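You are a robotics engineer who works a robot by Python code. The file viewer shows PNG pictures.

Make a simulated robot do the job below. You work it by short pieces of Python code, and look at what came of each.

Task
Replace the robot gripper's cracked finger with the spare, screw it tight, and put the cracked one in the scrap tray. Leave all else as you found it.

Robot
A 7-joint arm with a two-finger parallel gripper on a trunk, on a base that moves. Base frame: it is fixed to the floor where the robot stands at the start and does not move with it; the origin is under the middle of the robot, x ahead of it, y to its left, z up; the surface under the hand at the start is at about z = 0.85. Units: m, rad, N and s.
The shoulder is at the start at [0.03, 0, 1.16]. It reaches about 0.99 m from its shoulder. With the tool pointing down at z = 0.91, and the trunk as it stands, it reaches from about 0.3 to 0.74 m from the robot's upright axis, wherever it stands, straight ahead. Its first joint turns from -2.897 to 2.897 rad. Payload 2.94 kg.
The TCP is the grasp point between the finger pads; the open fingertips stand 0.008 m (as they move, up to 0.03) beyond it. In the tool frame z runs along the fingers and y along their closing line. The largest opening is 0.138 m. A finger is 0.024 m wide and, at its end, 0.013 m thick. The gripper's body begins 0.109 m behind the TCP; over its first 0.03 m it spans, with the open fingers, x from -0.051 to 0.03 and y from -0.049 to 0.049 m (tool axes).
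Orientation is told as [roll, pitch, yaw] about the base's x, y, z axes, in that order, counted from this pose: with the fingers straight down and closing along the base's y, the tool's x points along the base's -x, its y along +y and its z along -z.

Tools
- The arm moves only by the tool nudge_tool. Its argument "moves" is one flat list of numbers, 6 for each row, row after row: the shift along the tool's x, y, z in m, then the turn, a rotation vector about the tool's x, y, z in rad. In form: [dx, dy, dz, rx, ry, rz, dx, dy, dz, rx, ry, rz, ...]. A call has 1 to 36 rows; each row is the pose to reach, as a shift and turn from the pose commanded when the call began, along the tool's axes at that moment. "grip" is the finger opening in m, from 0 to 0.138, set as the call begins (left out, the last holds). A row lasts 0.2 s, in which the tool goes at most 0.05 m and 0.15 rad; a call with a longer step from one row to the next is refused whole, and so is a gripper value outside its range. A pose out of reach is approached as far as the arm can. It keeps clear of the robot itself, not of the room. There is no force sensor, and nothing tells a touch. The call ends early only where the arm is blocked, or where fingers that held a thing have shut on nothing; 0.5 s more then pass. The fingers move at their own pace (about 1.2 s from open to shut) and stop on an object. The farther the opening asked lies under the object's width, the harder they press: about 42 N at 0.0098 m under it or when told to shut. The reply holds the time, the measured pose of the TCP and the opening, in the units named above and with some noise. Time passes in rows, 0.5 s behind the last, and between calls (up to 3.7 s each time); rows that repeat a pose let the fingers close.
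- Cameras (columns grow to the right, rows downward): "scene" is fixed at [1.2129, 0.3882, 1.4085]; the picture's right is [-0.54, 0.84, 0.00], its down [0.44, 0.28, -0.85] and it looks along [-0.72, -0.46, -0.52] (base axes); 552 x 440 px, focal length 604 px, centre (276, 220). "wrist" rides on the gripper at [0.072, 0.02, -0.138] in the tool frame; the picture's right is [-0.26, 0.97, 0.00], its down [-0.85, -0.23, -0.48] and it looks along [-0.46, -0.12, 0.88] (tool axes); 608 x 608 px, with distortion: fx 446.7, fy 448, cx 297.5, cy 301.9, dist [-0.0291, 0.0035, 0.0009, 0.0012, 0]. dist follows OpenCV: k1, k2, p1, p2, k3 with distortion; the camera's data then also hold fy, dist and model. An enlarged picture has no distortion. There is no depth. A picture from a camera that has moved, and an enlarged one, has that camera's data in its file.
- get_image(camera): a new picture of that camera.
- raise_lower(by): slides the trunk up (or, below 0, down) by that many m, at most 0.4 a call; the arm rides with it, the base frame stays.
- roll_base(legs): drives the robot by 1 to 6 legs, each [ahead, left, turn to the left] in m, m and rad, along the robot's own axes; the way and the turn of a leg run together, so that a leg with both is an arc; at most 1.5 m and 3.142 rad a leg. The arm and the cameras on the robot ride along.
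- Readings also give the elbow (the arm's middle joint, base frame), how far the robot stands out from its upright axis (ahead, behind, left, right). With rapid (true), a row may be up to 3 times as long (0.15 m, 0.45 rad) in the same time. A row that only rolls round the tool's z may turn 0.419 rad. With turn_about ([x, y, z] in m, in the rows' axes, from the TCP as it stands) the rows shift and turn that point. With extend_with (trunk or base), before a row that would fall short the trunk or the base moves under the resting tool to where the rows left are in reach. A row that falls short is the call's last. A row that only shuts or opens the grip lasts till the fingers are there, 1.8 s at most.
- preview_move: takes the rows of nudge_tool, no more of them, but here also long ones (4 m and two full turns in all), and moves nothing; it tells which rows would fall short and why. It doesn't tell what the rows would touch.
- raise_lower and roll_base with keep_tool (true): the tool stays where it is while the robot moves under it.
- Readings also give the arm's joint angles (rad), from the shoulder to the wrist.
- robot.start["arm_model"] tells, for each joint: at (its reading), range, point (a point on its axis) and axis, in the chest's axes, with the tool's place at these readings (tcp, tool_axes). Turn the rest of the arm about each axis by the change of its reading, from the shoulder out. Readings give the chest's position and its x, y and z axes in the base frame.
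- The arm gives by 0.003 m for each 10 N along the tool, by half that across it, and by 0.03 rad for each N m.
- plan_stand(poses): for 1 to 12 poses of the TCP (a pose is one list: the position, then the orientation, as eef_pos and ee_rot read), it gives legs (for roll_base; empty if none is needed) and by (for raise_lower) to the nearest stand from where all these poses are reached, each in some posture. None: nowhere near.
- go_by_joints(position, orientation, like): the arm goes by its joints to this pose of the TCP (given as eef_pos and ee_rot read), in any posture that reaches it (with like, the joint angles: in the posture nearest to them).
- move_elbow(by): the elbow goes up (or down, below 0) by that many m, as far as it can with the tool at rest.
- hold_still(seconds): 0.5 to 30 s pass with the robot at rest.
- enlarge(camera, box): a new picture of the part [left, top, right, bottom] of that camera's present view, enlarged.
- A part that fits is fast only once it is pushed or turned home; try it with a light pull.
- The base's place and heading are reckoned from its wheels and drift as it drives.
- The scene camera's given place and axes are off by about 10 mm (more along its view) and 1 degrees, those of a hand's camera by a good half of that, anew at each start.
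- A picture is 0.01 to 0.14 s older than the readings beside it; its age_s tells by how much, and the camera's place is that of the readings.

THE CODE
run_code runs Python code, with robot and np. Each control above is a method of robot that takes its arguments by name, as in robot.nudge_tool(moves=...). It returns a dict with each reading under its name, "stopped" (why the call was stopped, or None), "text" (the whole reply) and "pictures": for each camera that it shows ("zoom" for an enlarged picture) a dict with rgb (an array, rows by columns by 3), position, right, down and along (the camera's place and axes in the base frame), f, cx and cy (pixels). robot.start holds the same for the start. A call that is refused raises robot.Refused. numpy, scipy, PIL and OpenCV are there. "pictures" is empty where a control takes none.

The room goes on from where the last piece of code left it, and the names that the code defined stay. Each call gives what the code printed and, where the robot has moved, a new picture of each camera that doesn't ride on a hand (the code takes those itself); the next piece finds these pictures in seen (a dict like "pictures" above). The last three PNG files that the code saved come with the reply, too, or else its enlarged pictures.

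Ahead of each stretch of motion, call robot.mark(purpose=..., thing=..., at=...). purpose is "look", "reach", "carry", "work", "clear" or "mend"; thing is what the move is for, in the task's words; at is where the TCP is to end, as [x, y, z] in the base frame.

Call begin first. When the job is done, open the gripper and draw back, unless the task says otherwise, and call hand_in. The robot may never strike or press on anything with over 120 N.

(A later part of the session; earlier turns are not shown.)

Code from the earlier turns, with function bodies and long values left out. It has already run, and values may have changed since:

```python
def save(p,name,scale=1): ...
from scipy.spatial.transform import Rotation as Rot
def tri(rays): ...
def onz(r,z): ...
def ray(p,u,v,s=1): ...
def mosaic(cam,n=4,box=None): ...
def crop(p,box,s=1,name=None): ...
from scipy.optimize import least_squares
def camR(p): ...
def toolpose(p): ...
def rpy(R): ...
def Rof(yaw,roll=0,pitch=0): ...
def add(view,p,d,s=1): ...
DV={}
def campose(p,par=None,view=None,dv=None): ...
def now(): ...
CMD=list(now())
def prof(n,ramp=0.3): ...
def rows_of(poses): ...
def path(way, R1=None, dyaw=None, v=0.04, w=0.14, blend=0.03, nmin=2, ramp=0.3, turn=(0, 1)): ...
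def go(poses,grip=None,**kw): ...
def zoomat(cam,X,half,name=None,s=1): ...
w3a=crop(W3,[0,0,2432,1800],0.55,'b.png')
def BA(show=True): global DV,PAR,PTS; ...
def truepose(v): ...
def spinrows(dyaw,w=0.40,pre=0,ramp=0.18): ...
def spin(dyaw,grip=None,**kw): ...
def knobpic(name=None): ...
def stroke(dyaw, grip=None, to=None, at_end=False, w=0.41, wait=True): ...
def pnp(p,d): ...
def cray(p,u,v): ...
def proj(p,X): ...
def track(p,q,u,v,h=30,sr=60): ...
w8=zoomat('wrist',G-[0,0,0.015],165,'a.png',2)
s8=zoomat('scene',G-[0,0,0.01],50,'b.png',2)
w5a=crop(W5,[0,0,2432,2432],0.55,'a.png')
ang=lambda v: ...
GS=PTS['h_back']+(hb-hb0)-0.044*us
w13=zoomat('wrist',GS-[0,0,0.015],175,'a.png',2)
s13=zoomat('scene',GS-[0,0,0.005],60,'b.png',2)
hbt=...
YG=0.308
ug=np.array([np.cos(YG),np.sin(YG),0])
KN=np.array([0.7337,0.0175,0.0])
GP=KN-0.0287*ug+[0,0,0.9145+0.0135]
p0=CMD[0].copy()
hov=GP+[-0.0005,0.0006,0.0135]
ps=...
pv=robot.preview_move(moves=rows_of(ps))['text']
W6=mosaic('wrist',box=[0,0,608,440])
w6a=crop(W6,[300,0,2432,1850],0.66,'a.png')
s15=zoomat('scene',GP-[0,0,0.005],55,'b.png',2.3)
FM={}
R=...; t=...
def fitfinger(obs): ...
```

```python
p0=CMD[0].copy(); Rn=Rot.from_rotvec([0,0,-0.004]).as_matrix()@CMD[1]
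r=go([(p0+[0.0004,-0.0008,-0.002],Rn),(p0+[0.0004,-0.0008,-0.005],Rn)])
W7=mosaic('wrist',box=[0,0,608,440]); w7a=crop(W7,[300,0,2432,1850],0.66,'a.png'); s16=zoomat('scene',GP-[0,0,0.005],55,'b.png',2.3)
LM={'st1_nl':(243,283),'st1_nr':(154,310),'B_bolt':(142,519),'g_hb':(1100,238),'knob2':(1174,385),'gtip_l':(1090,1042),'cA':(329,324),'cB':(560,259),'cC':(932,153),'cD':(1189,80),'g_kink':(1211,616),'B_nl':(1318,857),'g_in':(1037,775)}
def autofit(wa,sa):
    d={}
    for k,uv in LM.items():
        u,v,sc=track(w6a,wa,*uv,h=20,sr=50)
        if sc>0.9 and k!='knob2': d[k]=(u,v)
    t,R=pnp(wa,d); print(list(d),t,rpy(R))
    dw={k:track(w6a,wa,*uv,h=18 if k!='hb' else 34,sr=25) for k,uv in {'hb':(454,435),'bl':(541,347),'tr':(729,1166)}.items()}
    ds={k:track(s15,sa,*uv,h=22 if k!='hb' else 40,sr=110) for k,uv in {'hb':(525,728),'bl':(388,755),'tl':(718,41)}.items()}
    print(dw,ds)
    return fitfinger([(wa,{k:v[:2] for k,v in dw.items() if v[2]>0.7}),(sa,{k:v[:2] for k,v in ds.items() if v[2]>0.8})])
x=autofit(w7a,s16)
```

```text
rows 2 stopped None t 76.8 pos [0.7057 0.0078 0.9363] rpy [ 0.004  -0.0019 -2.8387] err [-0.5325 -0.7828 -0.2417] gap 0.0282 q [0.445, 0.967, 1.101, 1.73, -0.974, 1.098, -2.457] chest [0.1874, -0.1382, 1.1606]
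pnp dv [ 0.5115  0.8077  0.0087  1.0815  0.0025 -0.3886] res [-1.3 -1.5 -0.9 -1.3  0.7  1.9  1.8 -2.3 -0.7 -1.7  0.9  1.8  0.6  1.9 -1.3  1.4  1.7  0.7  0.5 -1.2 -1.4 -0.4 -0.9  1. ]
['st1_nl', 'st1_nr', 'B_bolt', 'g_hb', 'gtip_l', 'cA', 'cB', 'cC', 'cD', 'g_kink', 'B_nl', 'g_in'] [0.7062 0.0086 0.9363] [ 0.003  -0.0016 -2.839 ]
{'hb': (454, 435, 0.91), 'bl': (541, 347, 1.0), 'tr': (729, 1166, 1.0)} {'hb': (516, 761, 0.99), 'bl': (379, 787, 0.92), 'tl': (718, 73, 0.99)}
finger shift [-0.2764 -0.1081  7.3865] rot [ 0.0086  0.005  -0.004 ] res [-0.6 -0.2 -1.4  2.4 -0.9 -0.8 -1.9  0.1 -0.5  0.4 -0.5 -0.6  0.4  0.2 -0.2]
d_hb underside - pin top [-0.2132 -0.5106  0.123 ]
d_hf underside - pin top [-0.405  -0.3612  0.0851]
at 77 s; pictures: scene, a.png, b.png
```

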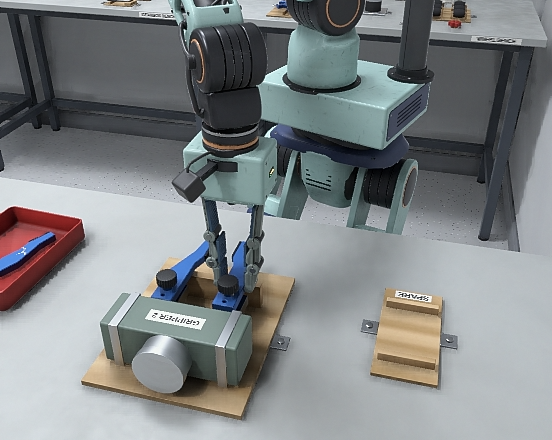

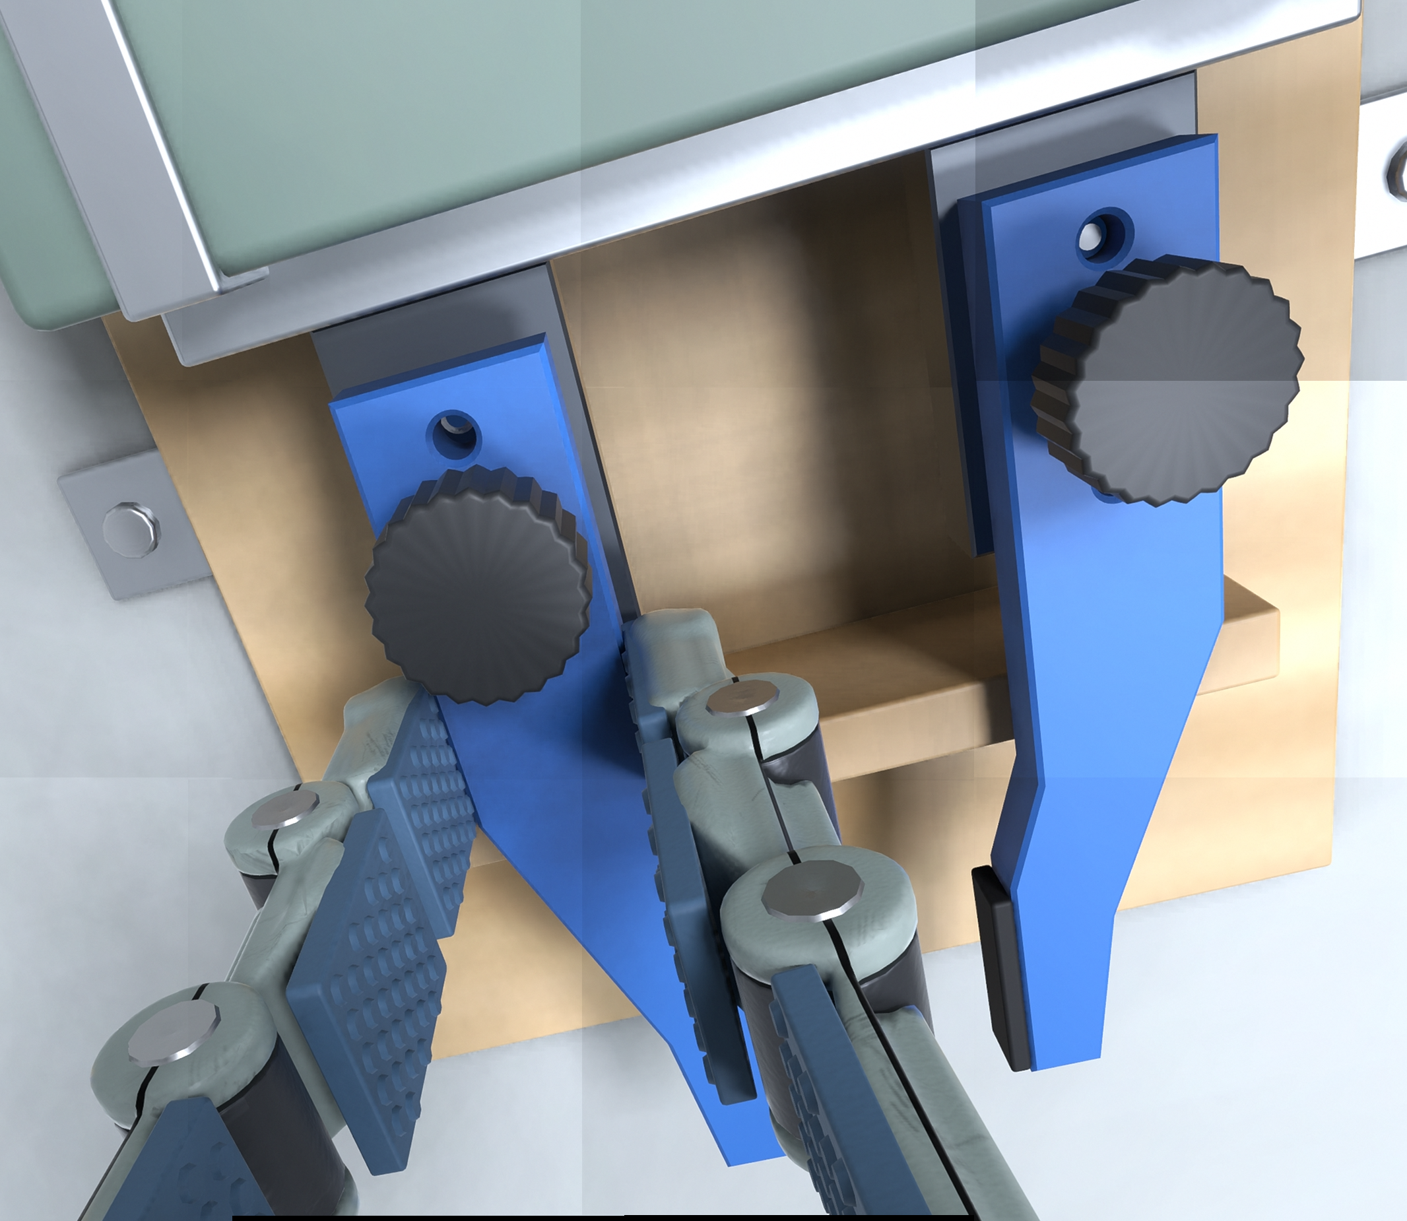

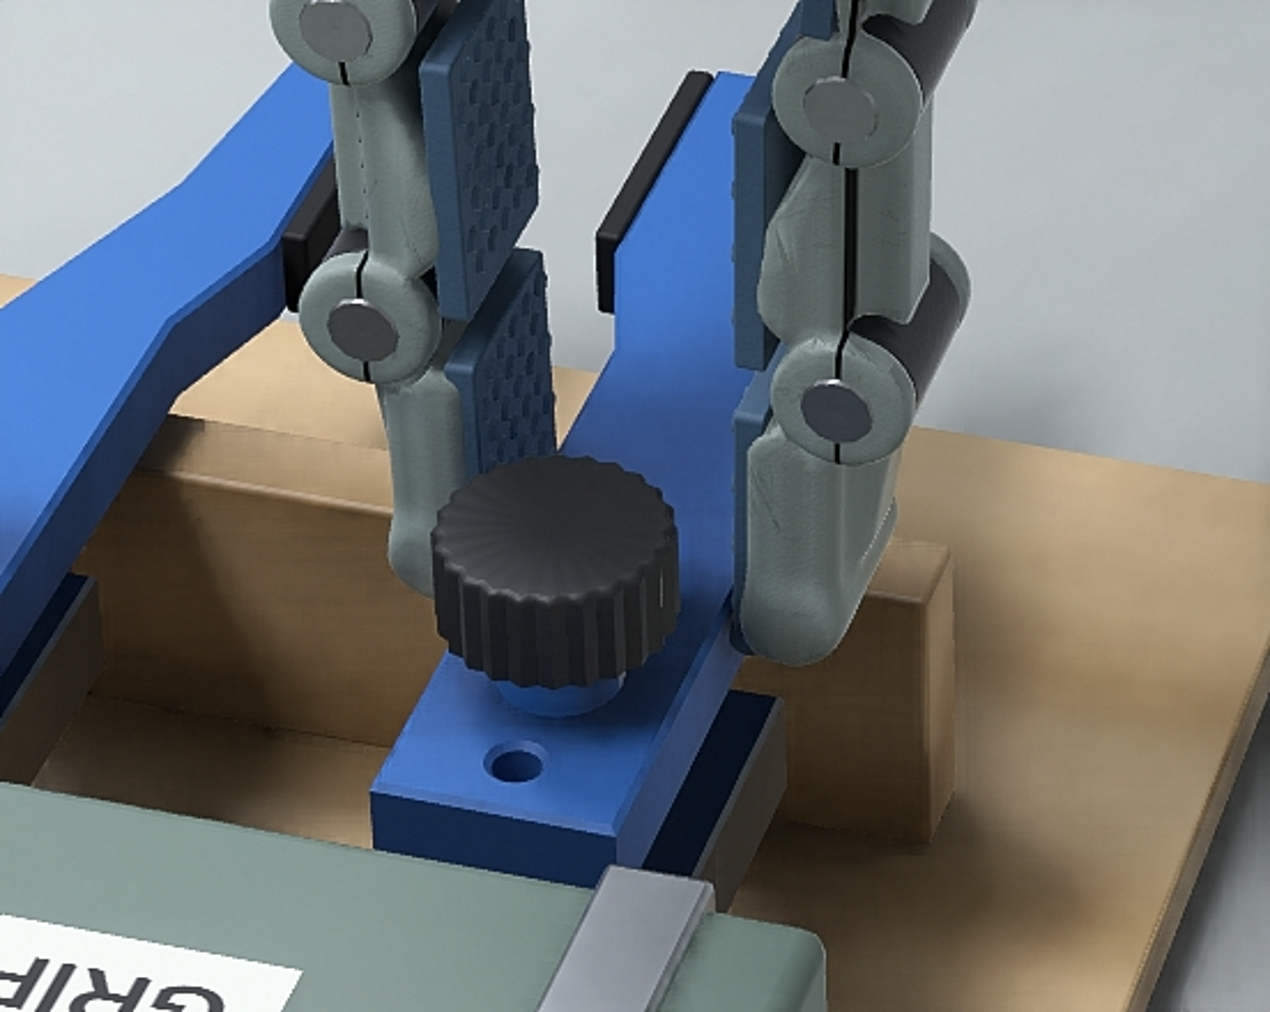

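```python
p0=CMD[0].copy()
r=go(path([p0+[0.0002,0.0004,-0.0095]],v=0.003))
W8=mosaic('wrist',box=[0,0,608,440]); w8a=crop(W8,[300,0,2432,1850],0.66,'a.png'); s17=zoomat('scene',GP-[0,0,0.005],55,'b.png',2.3)
x=autofit(w8a,s17)
```

```text
rows 4 stopped None t 77.9 pos [0.7069 0.009  0.931 ] rpy [ 0.002   0.0011 -2.8373] err [0.4817 0.002  3.9822] gap 0.0282 q [0.438, 0.977, 1.089, 1.73, -0.984, 1.086, -2.456] chest [0.1869, -0.1383, 1.1607]
pnp dv [-0.155  -0.1262 -1.5618  1.7968  0.6717 -0.5909] res [-0.  -1.3 -0.8 -2.6  0.4  2.8  2.1 -1.6 -0.7 -0.7 -0.   1.9  0.6  2.2 -1.   0.9  0.2  0.6  0.3  1.  -1.  -0.7  0.  -1.3]
['st1_nl', 'st1_nr', 'B_bolt', 'g_hb', 'gtip_l', 'cA', 'cB', 'cC', 'cD', 'g_kink', 'B_nl', 'g_in'] [0.7068 0.0089 0.9294] [ 0.0001  0.001  -2.8379]
{'hb': (454, 435, 0.59), 'bl': (541, 347, 0.95), 'tr': (729, 1166, 0.99)} {'hb': (518, 813, 0.97), 'bl': (339, 669, 0.59), 'tl': (718, 123, 0.99)}
finger shift [0.3612 0.2534 0.6124] rot [ 0.0157  0.0058 -0.0029] res [-1.6  1.8 -1.  -0.7 -1.9  0.5 -0.5 -0.5  0.8  0.3 -0.1]
d_hb underside - pin top [ 0.4108 -0.0492 -6.6323]
d_hf underside - pin top [ 0.2284  0.0702 -6.711 ]
at 78 s; pictures: scene, a.png, b.png
```

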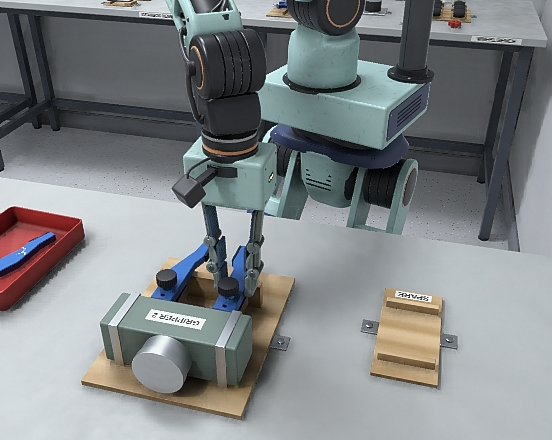

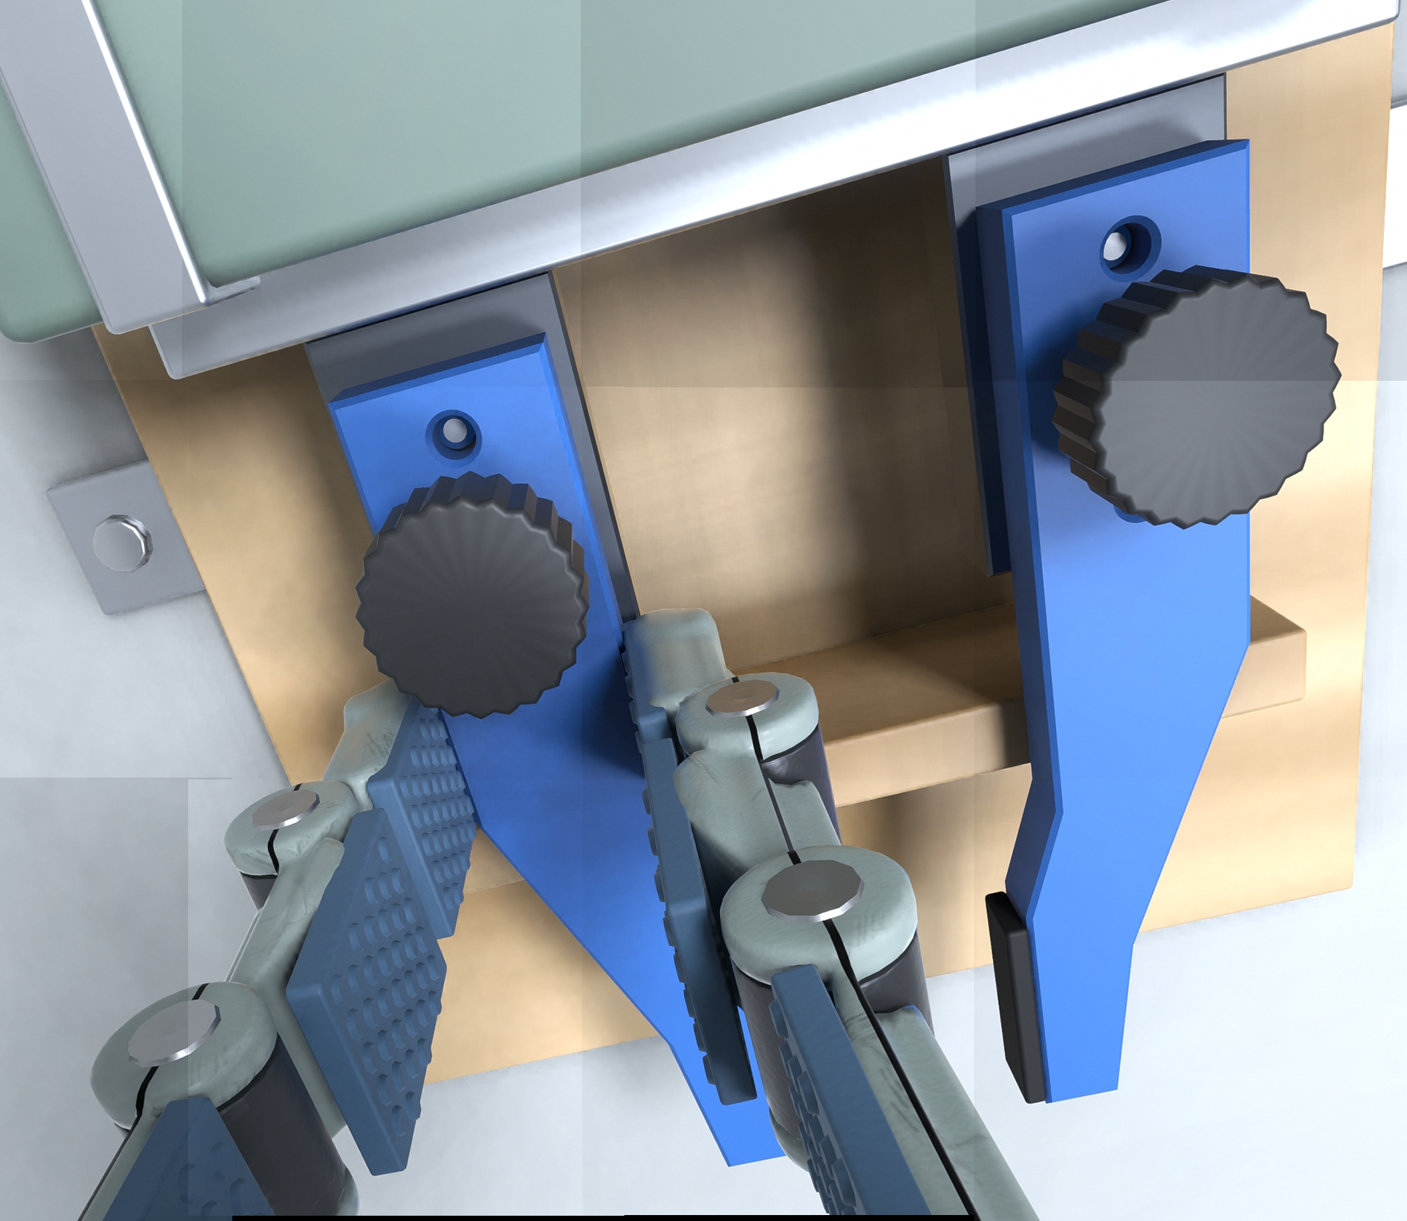

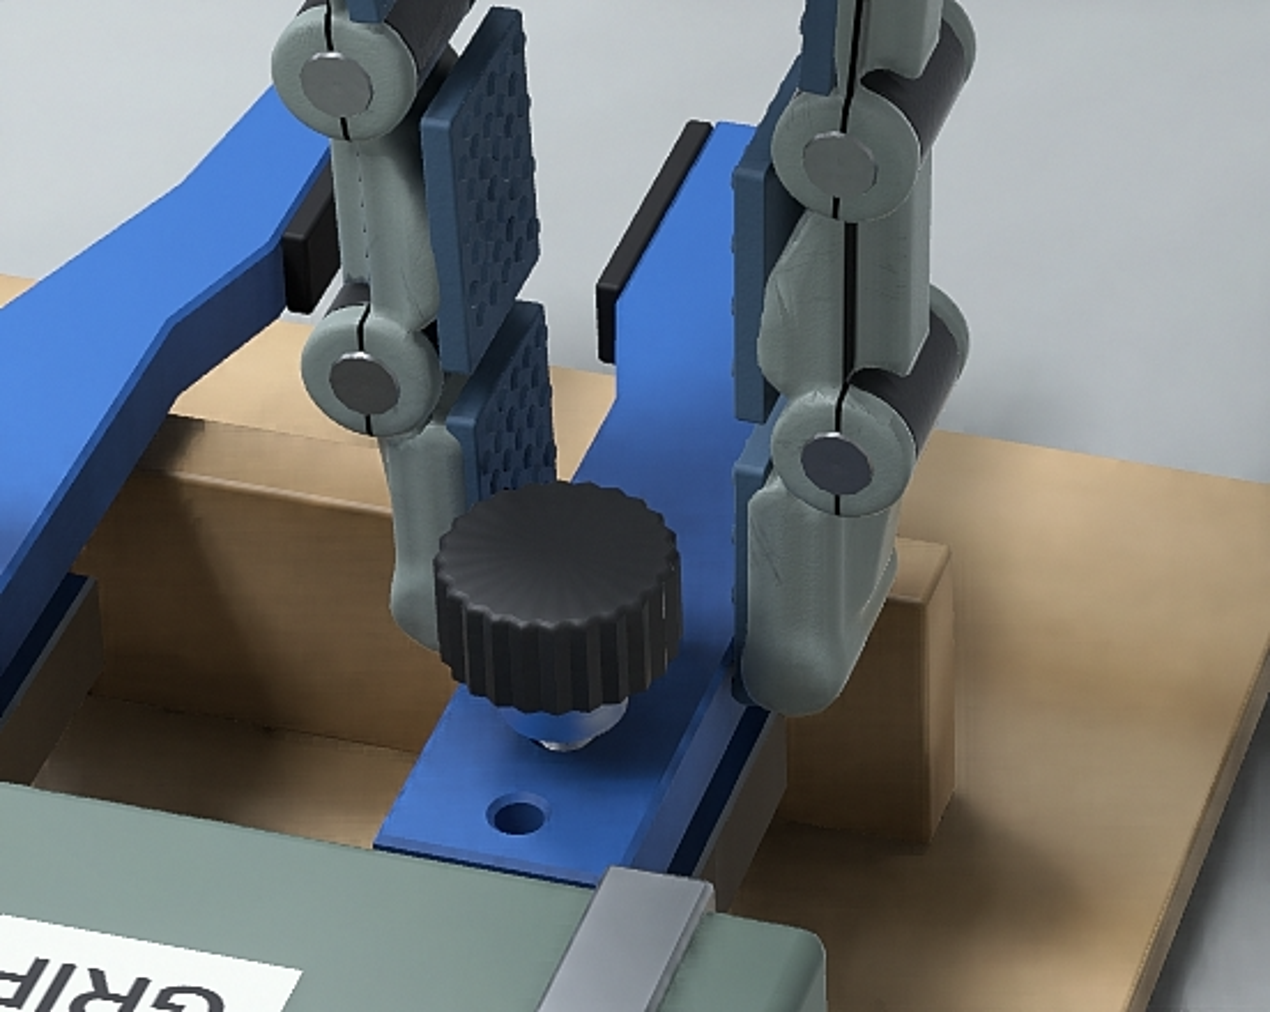

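```python
p0=CMD[0]+[0,0,0.002]
robot.mark(purpose='clear',thing="spare finger",at=p0.tolist())
r=go([(p0,CMD[1])],grip=0.039)
K2=np.array([0.7335,0.0175,0.9465])
robot.mark(purpose='reach',thing="thumb screw",at=K2.tolist())
r=go(path([p0+[0.003,0.001,0.014],K2],Rof(-2.62,-0.002,-0.005),v=0.014,blend=0.012,ramp=0.4,turn=(0.2,1)))
k10=knobpic('a.png'); W9=mosaic('wrist',box=[0,0,608,440]); w9a=crop(W9,[0,0,2432,1800],0.55,'b.png')
d={}
for k,uv in {'L1':(1157,209),'L2':(656,230),'L3':(651,83),'L4':(1184,58),'st1_nl':(495,403),'st1_nr':(420,406),'B_bolt':(327,489),'g_hb':(1105,487)}.items():
    u,v,sc=track(w3a,w9a,*uv,h=18,sr=35)
    if sc>0.85: d[k]=(u,v)
t,R=pnp(w9a,d); print(d,t,rpy(R))
```

```text
rows 1 stopped None t 78.7 pos [0.7064 0.0085 0.9299] rpy [ 0.0025  0.0003 -2.8381] err [-0.0054 -0.5269  0.9297] gap 0.0391 q [0.442, 0.976, 1.091, 1.733, -0.983, 1.084, -2.456] chest [0.1873, -0.1382, 1.1606]
rows 4 stopped None t 79.9 pos [0.7341 0.0167 0.9485] rpy [ 0.0023 -0.0015 -2.6241] err [ 0.5589 -0.7783  1.9636] gap 0.0391 q [0.408, 1.018, 1.126, 1.604, -0.983, 1.178, -2.712] chest [0.1873, -0.1382, 1.1606]
pnp dv [-0.1429  0.6585 -0.7116 -0.2094 -0.2018  0.3993] res [-0.1 -0.6  1.6  1.7 -1.2  1.   0.5 -0.  -2.2 -0.6  0.7 -1.   0.2 -0.1  0.  -0.4]
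{'L1': (1127, 198), 'L2': (640, 223), 'L3': (634, 80), 'L4': (1150, 51), 'st1_nl': (487, 394), 'st1_nr': (414, 398), 'B_bolt': (325, 484), 'g_hb': (1084, 472)} [0.7339 0.0174 0.9478] [ 0.0026 -0.0014 -2.6237]
at 80 s; pictures: scene, a.png, b.png
```

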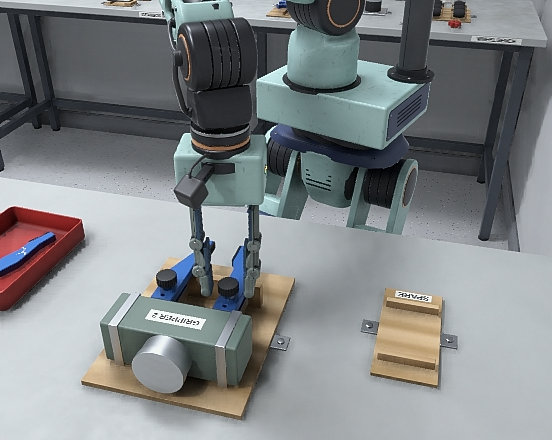

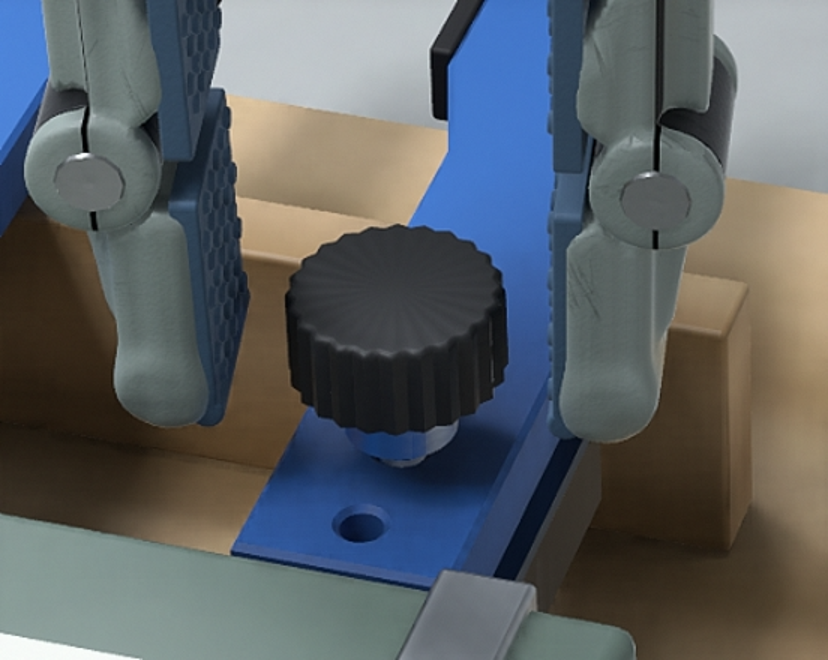

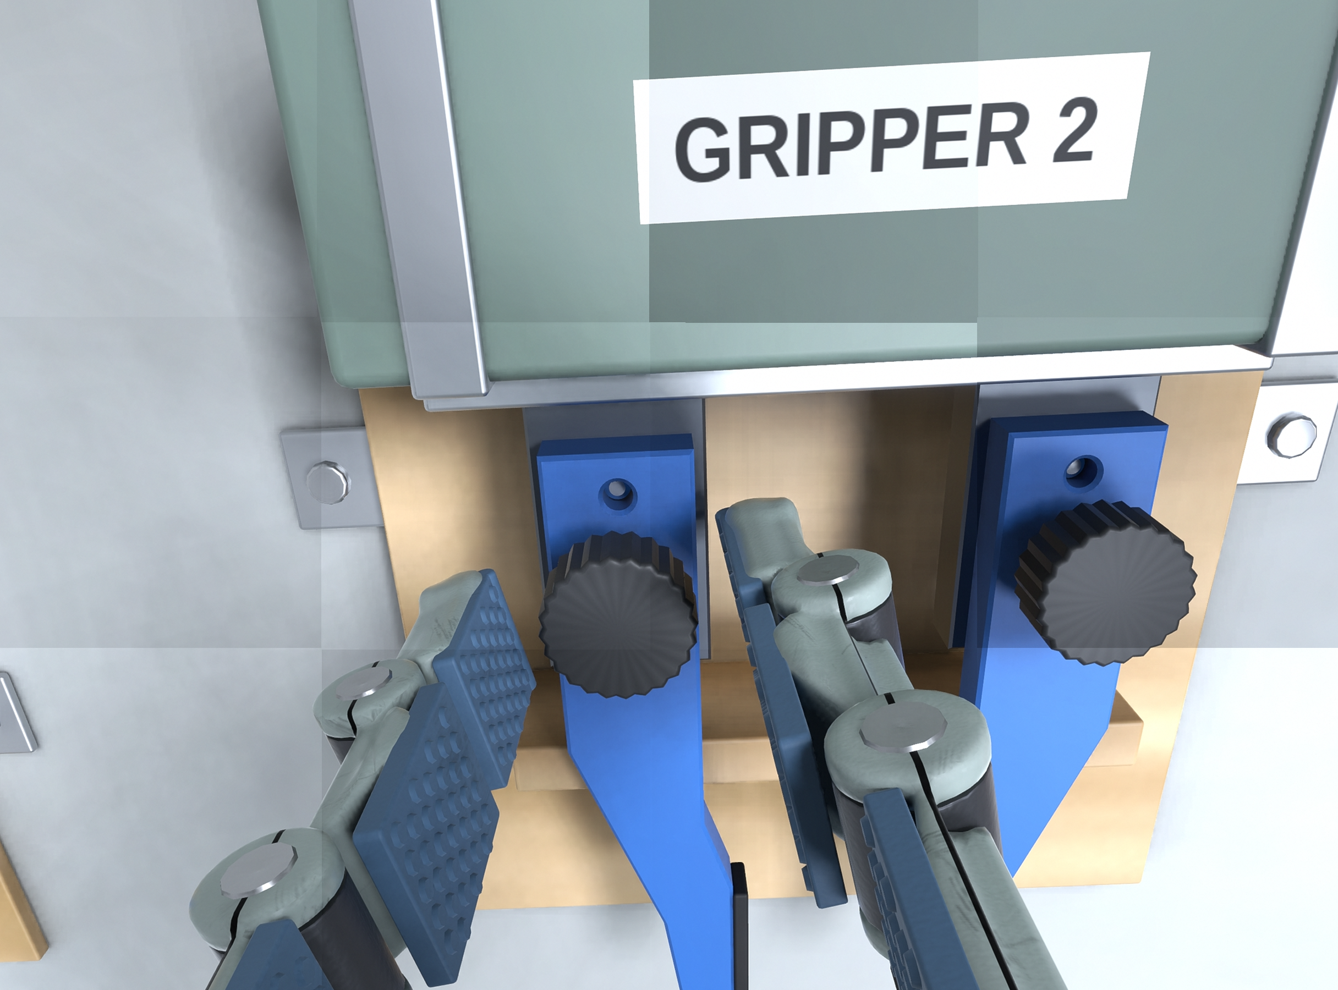

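```python
CMD[0]=np.array([0.7339,0.0174,0.9478])
K=np.array([0.7338,0.0175,0.9432])
robot.mark(purpose='work',thing="thumb screw",at=(K+[0,0,0.002]).tolist())
r=stroke(-2*np.pi,grip=0.015,to=K+[0,0,0.002])
k11=knobpic('a.png')
```

```text
rows 19 stopped None t 84.7 pos [0.734  0.0174 0.9463] rpy [ 0.002   0.0039 -2.6209] cmd [0.7338 0.0175 0.9452] [-0.002 -0.005 -2.62 ] gap 0.0261 q [-0.445, 0.681, -0.216, 1.611, 0.178, 0.867, 2.784]
at 85 s; pictures: scene, a.png
```

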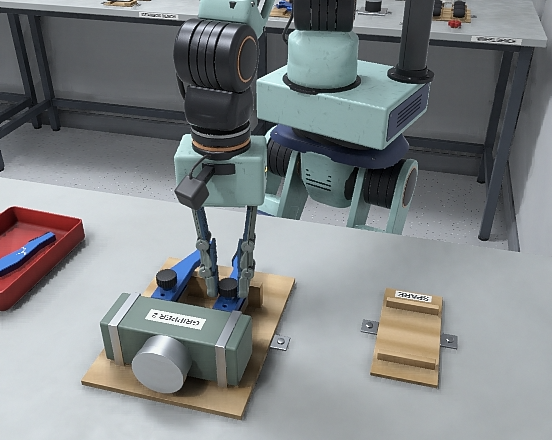

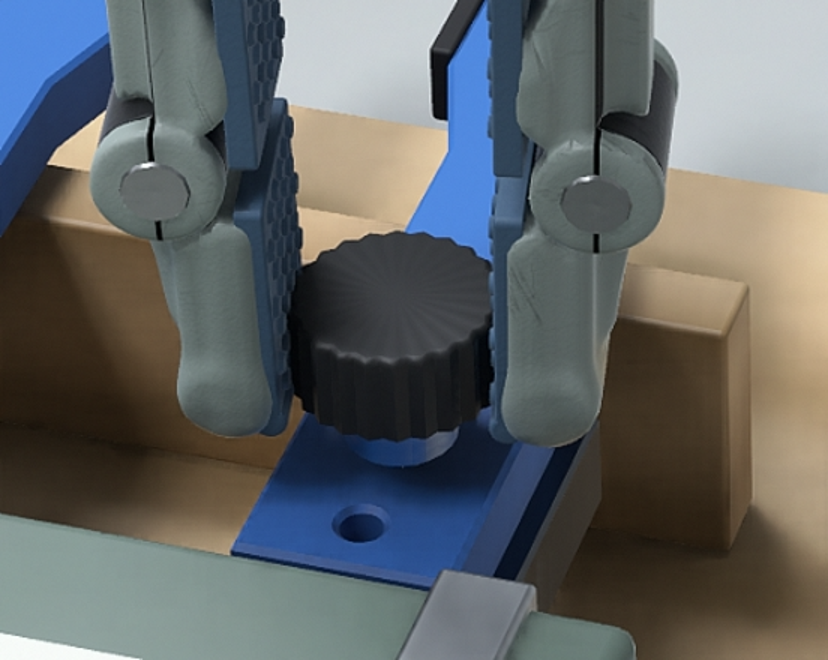

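```python
for h in (0.003,0.002):
    robot.mark(purpose='work',thing="thumb screw",at=(K+[0,0,h-0.0017]).tolist())
    r=stroke(2*np.pi,grip=0.038,to=K+[0,0,h-0.0005])
    if r['stopped']: break
    r=stroke(-2*np.pi,grip=0.015,to=K+[0,0,h-0.0017])
    if r['stopped']: break
k12=knobpic('a.png')
```

```text
rows 19 stopped None t 89.3 pos [0.7337 0.0171 0.944 ] rpy [ 0.003   0.003  -2.6206] cmd [0.7338 0.0175 0.9457] [-0.002 -0.005 -2.62 ] gap 0.0381 q [0.412, 1.023, 1.131, 1.613, -0.997, 1.175, -2.707]
rows 19 stopped None t 94.3 pos [0.7339 0.0163 0.9437] rpy [ 0.0001  0.0003 -2.6217] cmd [0.7338 0.0175 0.9445] [-0.002 -0.005 -2.62 ] gap 0.0261 q [-0.45, 0.684, -0.222, 1.611, 0.185, 0.864, 2.779]
rows 19 stopped None t 99.4 pos [0.7332 0.0176 0.9446] rpy [ 0.0027  0.0023 -2.6218] cmd [0.7338 0.0175 0.9447] [-0.002 -0.005 -2.62 ] gap 0.0381 q [0.408, 1.023, 1.126, 1.611, -0.991, 1.171, -2.705]
rows 19 stopped None t 104.0 pos [0.7333 0.016  0.9418] rpy [ 0.0009  0.0007 -2.6278] cmd [0.7338 0.0175 0.9435] [-0.002 -0.005 -2.62 ] gap 0.0257 q [-0.459, 0.688, -0.232, 1.614, 0.192, 0.86, 2.779]
at 104 s; pictures: scene, a.png
```

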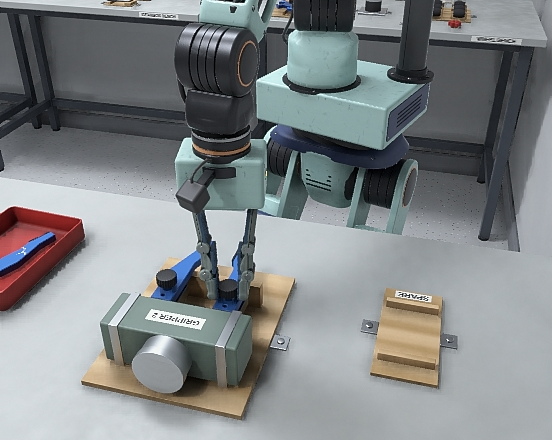

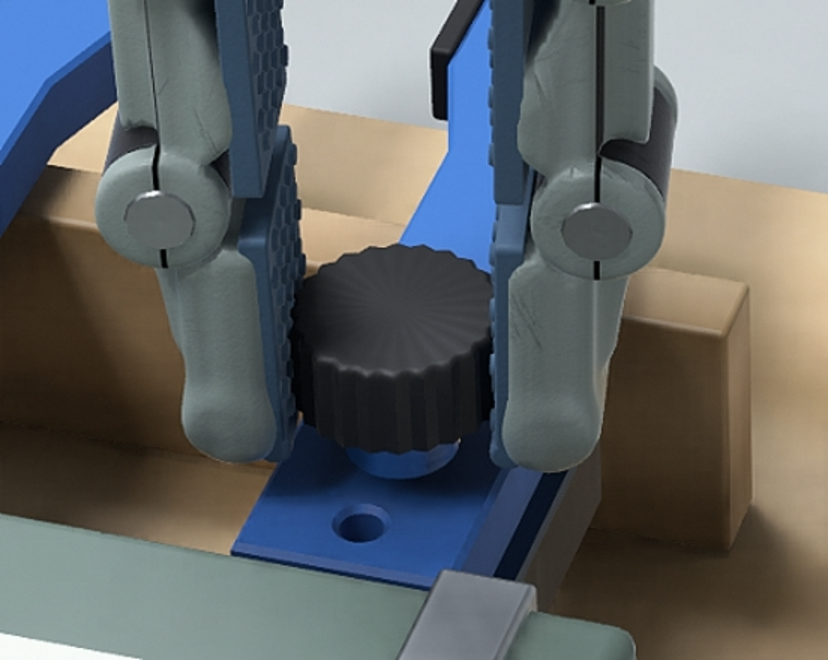

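```python
robot.mark(purpose='work',thing="thumb screw",at=K.tolist())
r=stroke(2*np.pi+0.2,grip=0.038,to=K+[0,0,0.0012])
WB=[222,222,342,342]
def ribpic(name=None):
    return crop(robot.enlarge(camera='wrist',box=WB)['pictures']['zoom'],[0,0,608,608],1.3,name)
rb0=ribpic('a.png')
if r['stopped'] is None:
    r=stroke(-5.7,grip=0.015,to=K+[0,0,0.0003])
rb1=ribpic('b.png'); k13=knobpic('c.png')
```

```text
rows 19 stopped None t 108.5 pos [0.733  0.0171 0.9446] rpy [ 0.0028 -0.0035 -2.4258] cmd [0.7338 0.0175 0.9444] [-0.003  -0.0045 -2.42  ] gap 0.0378 q [0.422, 1.049, 1.164, 1.611, -1.026, 1.203, -2.885]
rows 17 stopped None t 112.9 pos [0.7328 0.0146 0.9426] rpy [ 0.0019 -0.0027 -1.8514] cmd [0.7338 0.0175 0.9435] [-0.0049 -0.0021 -1.8368] gap 0.0257 q [-0.325, 0.675, -0.045, 1.611, 0.033, 0.853, 2.119]
at 113 s; pictures: scene, a.png, b.png, c.png
```

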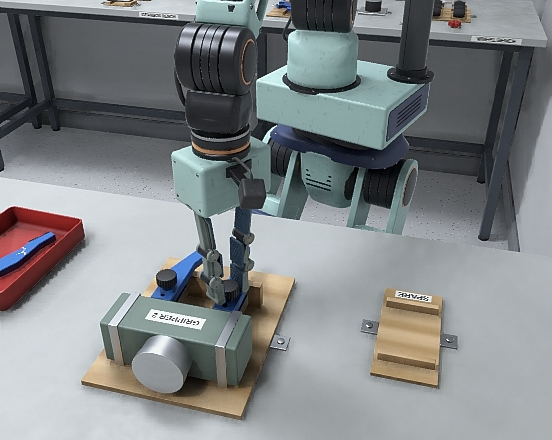

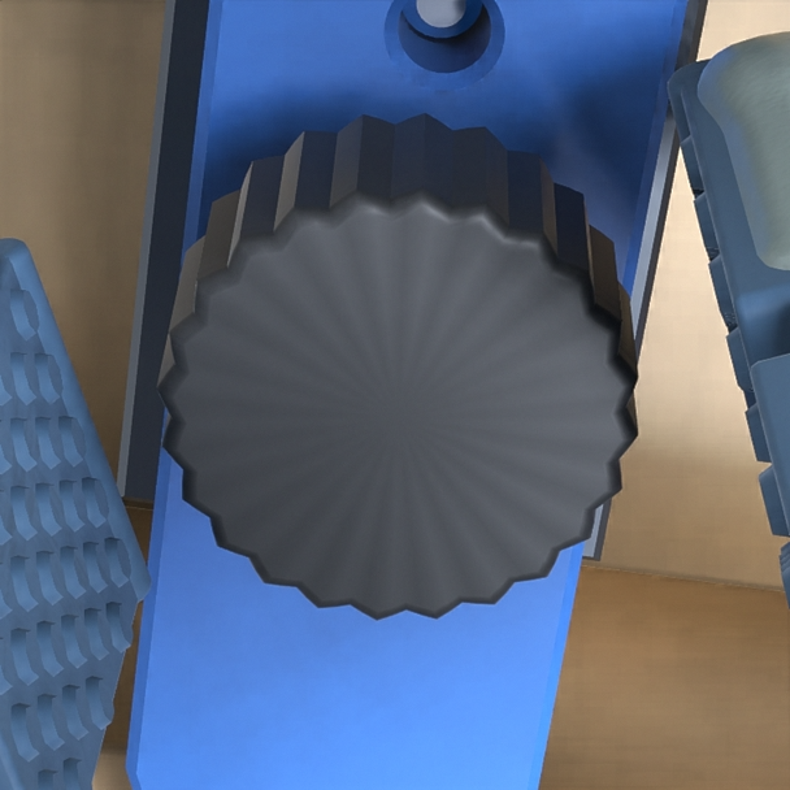

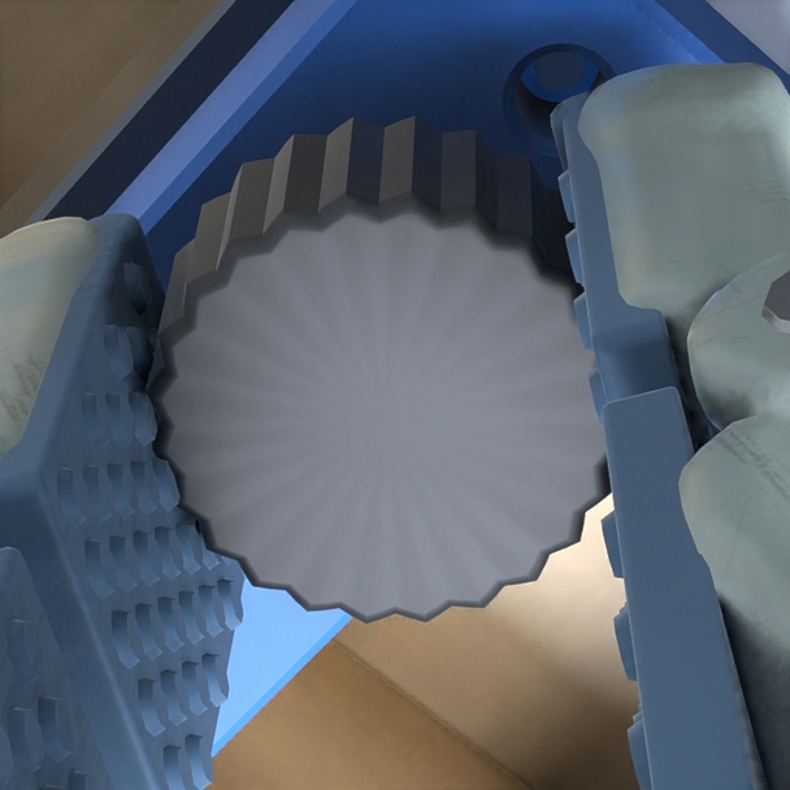

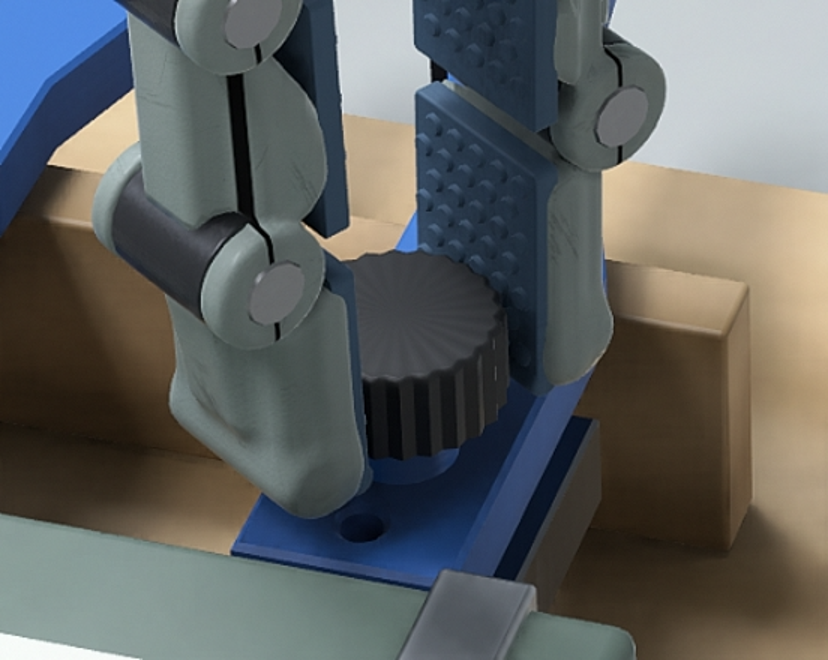

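```python
def slow(dyaw,w=0.12):
    n=int(np.ceil(abs(dyaw)/w)); t0,Rc=CMD
    r=go([(t0,Rc@Rot.from_rotvec([0,0,-dyaw*(i+1)/n]).as_matrix()) for i in range(n)]); print('cmd yaw',rpy(CMD[1])); return r
r=slow(-0.7)
rb2=ribpic('b.png'); k14=knobpic('c.png')
```

```text
rows 6 stopped None t 114.4 pos [0.7336 0.0158 0.9429] rpy [ 0.0011 -0.0023 -2.5379] err [-0.2355 -1.6673 -0.5526] gap 0.0257 q [-0.429, 0.684, -0.19, 1.611, 0.155, 0.864, 2.716] chest [0.1879, -0.1379, 1.1604]
cmd yaw [-0.0024 -0.0048 -2.5368]
at 114 s; pictures: scene, b.png, c.png
```

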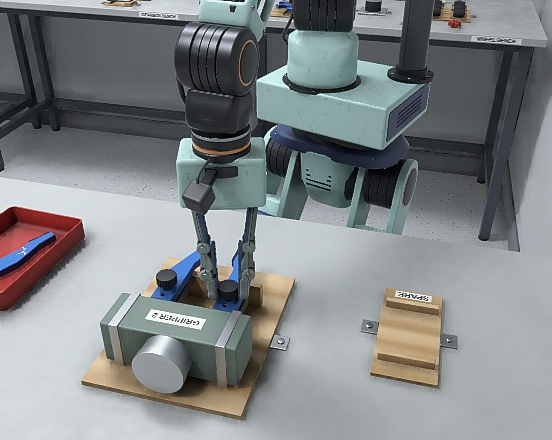

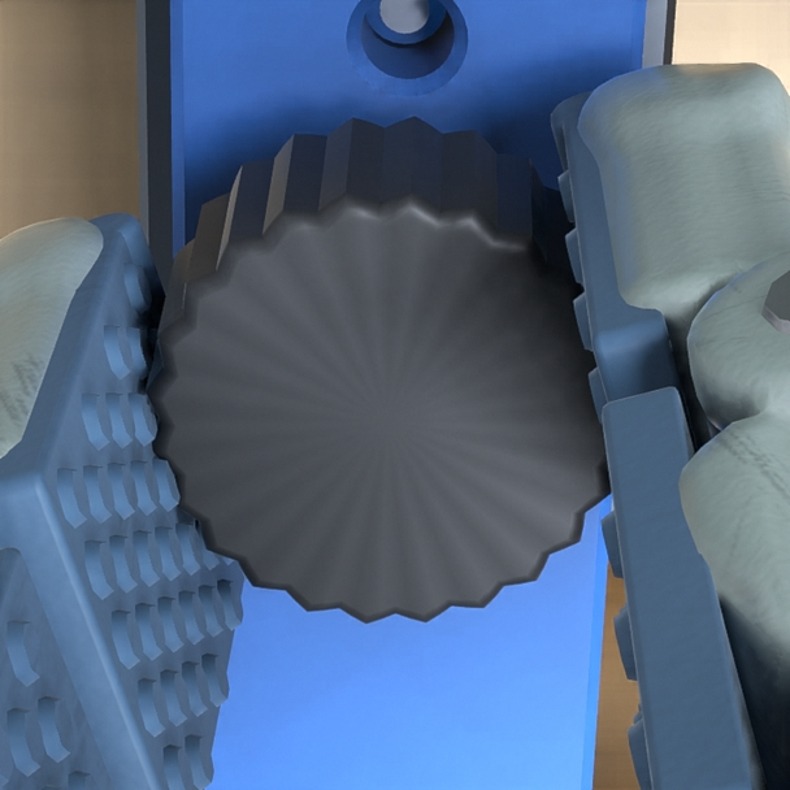

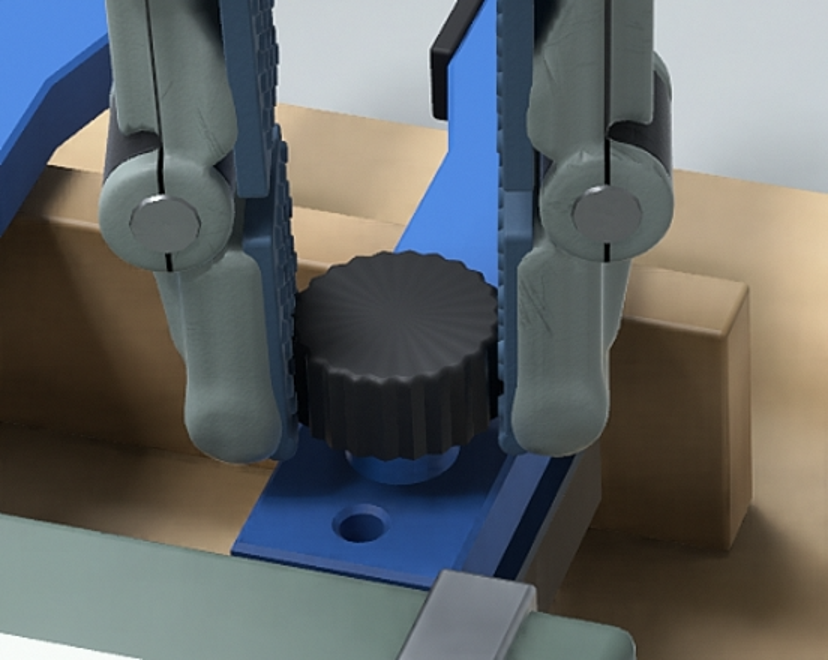

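```python
r=slow(-0.22,0.08)
rb3=ribpic('b.png'); k15=knobpic('c.png')
```

```text
rows 3 stopped None t 115.3 pos [0.734  0.0168 0.9431] rpy [ 0.0006 -0.0015 -2.7539] err [ 0.231  -0.7391 -0.401 ] gap 0.0257 q [-0.497, 0.695, -0.288, 1.609, 0.237, 0.873, 2.871] chest [0.1883, -0.1377, 1.1593]
cmd yaw [-0.0013 -0.0052 -2.7568]
at 115 s; pictures: scene, b.png, c.png
```

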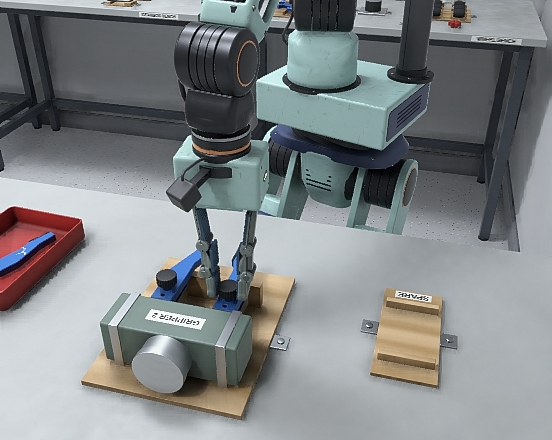

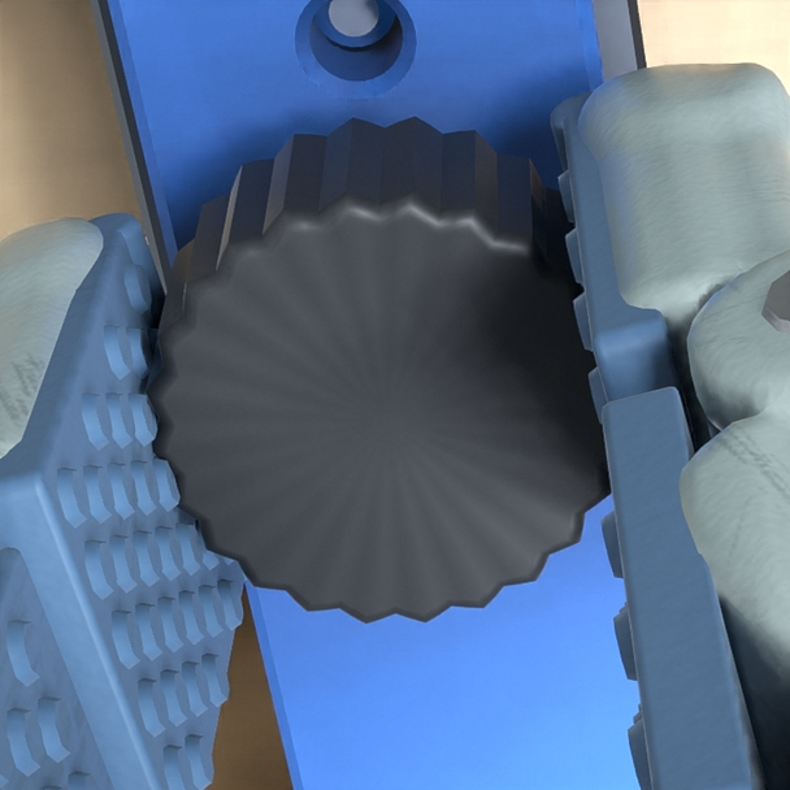

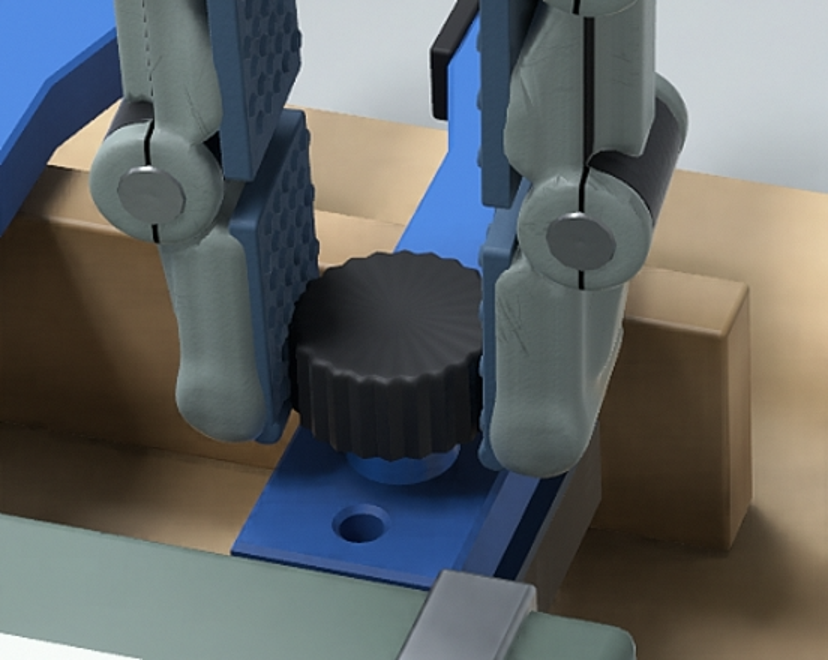

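```python
robot.mark(purpose='work',thing="thumb screw",at=K.tolist())
r=stroke(2.1,grip=0.038,to=K+[0,0.0008,0.0003])
rb4=ribpic('a.png')
t0,Rc=CMD
r=go([(t0,Rc)]+[(t0,Rc@Rot.from_rotvec([0,0,a_]).as_matrix()) for a_ in (0.04,0.15,0.28,0.40)],grip=0.015); print(rpy(CMD[1]))
rb5=ribpic('b.png')
```

```text
rows 9 stopped None t 117.8 pos [0.7335 0.0176 0.9437] rpy [-0.0012 -0.0047 -0.6599] cmd [0.7338 0.0183 0.9435] [-0.0039  0.0038 -0.6568] gap 0.0383 q [-0.152, 0.686, 0.202, 1.611, -0.173, 0.86, 1.082]
rows 5 stopped None t 119.6 pos [0.7336 0.0188 0.943 ] rpy [-0.0014 -0.0036 -1.0453] err [-0.2441  0.5055 -0.5122] gap 0.0258 q [-0.222, 0.681, 0.105, 1.609, -0.091, 0.857, 1.407] chest [0.1876, -0.1395, 1.1597]
[-0.005   0.002  -1.0568]
at 120 s; pictures: scene, a.png, b.png
```

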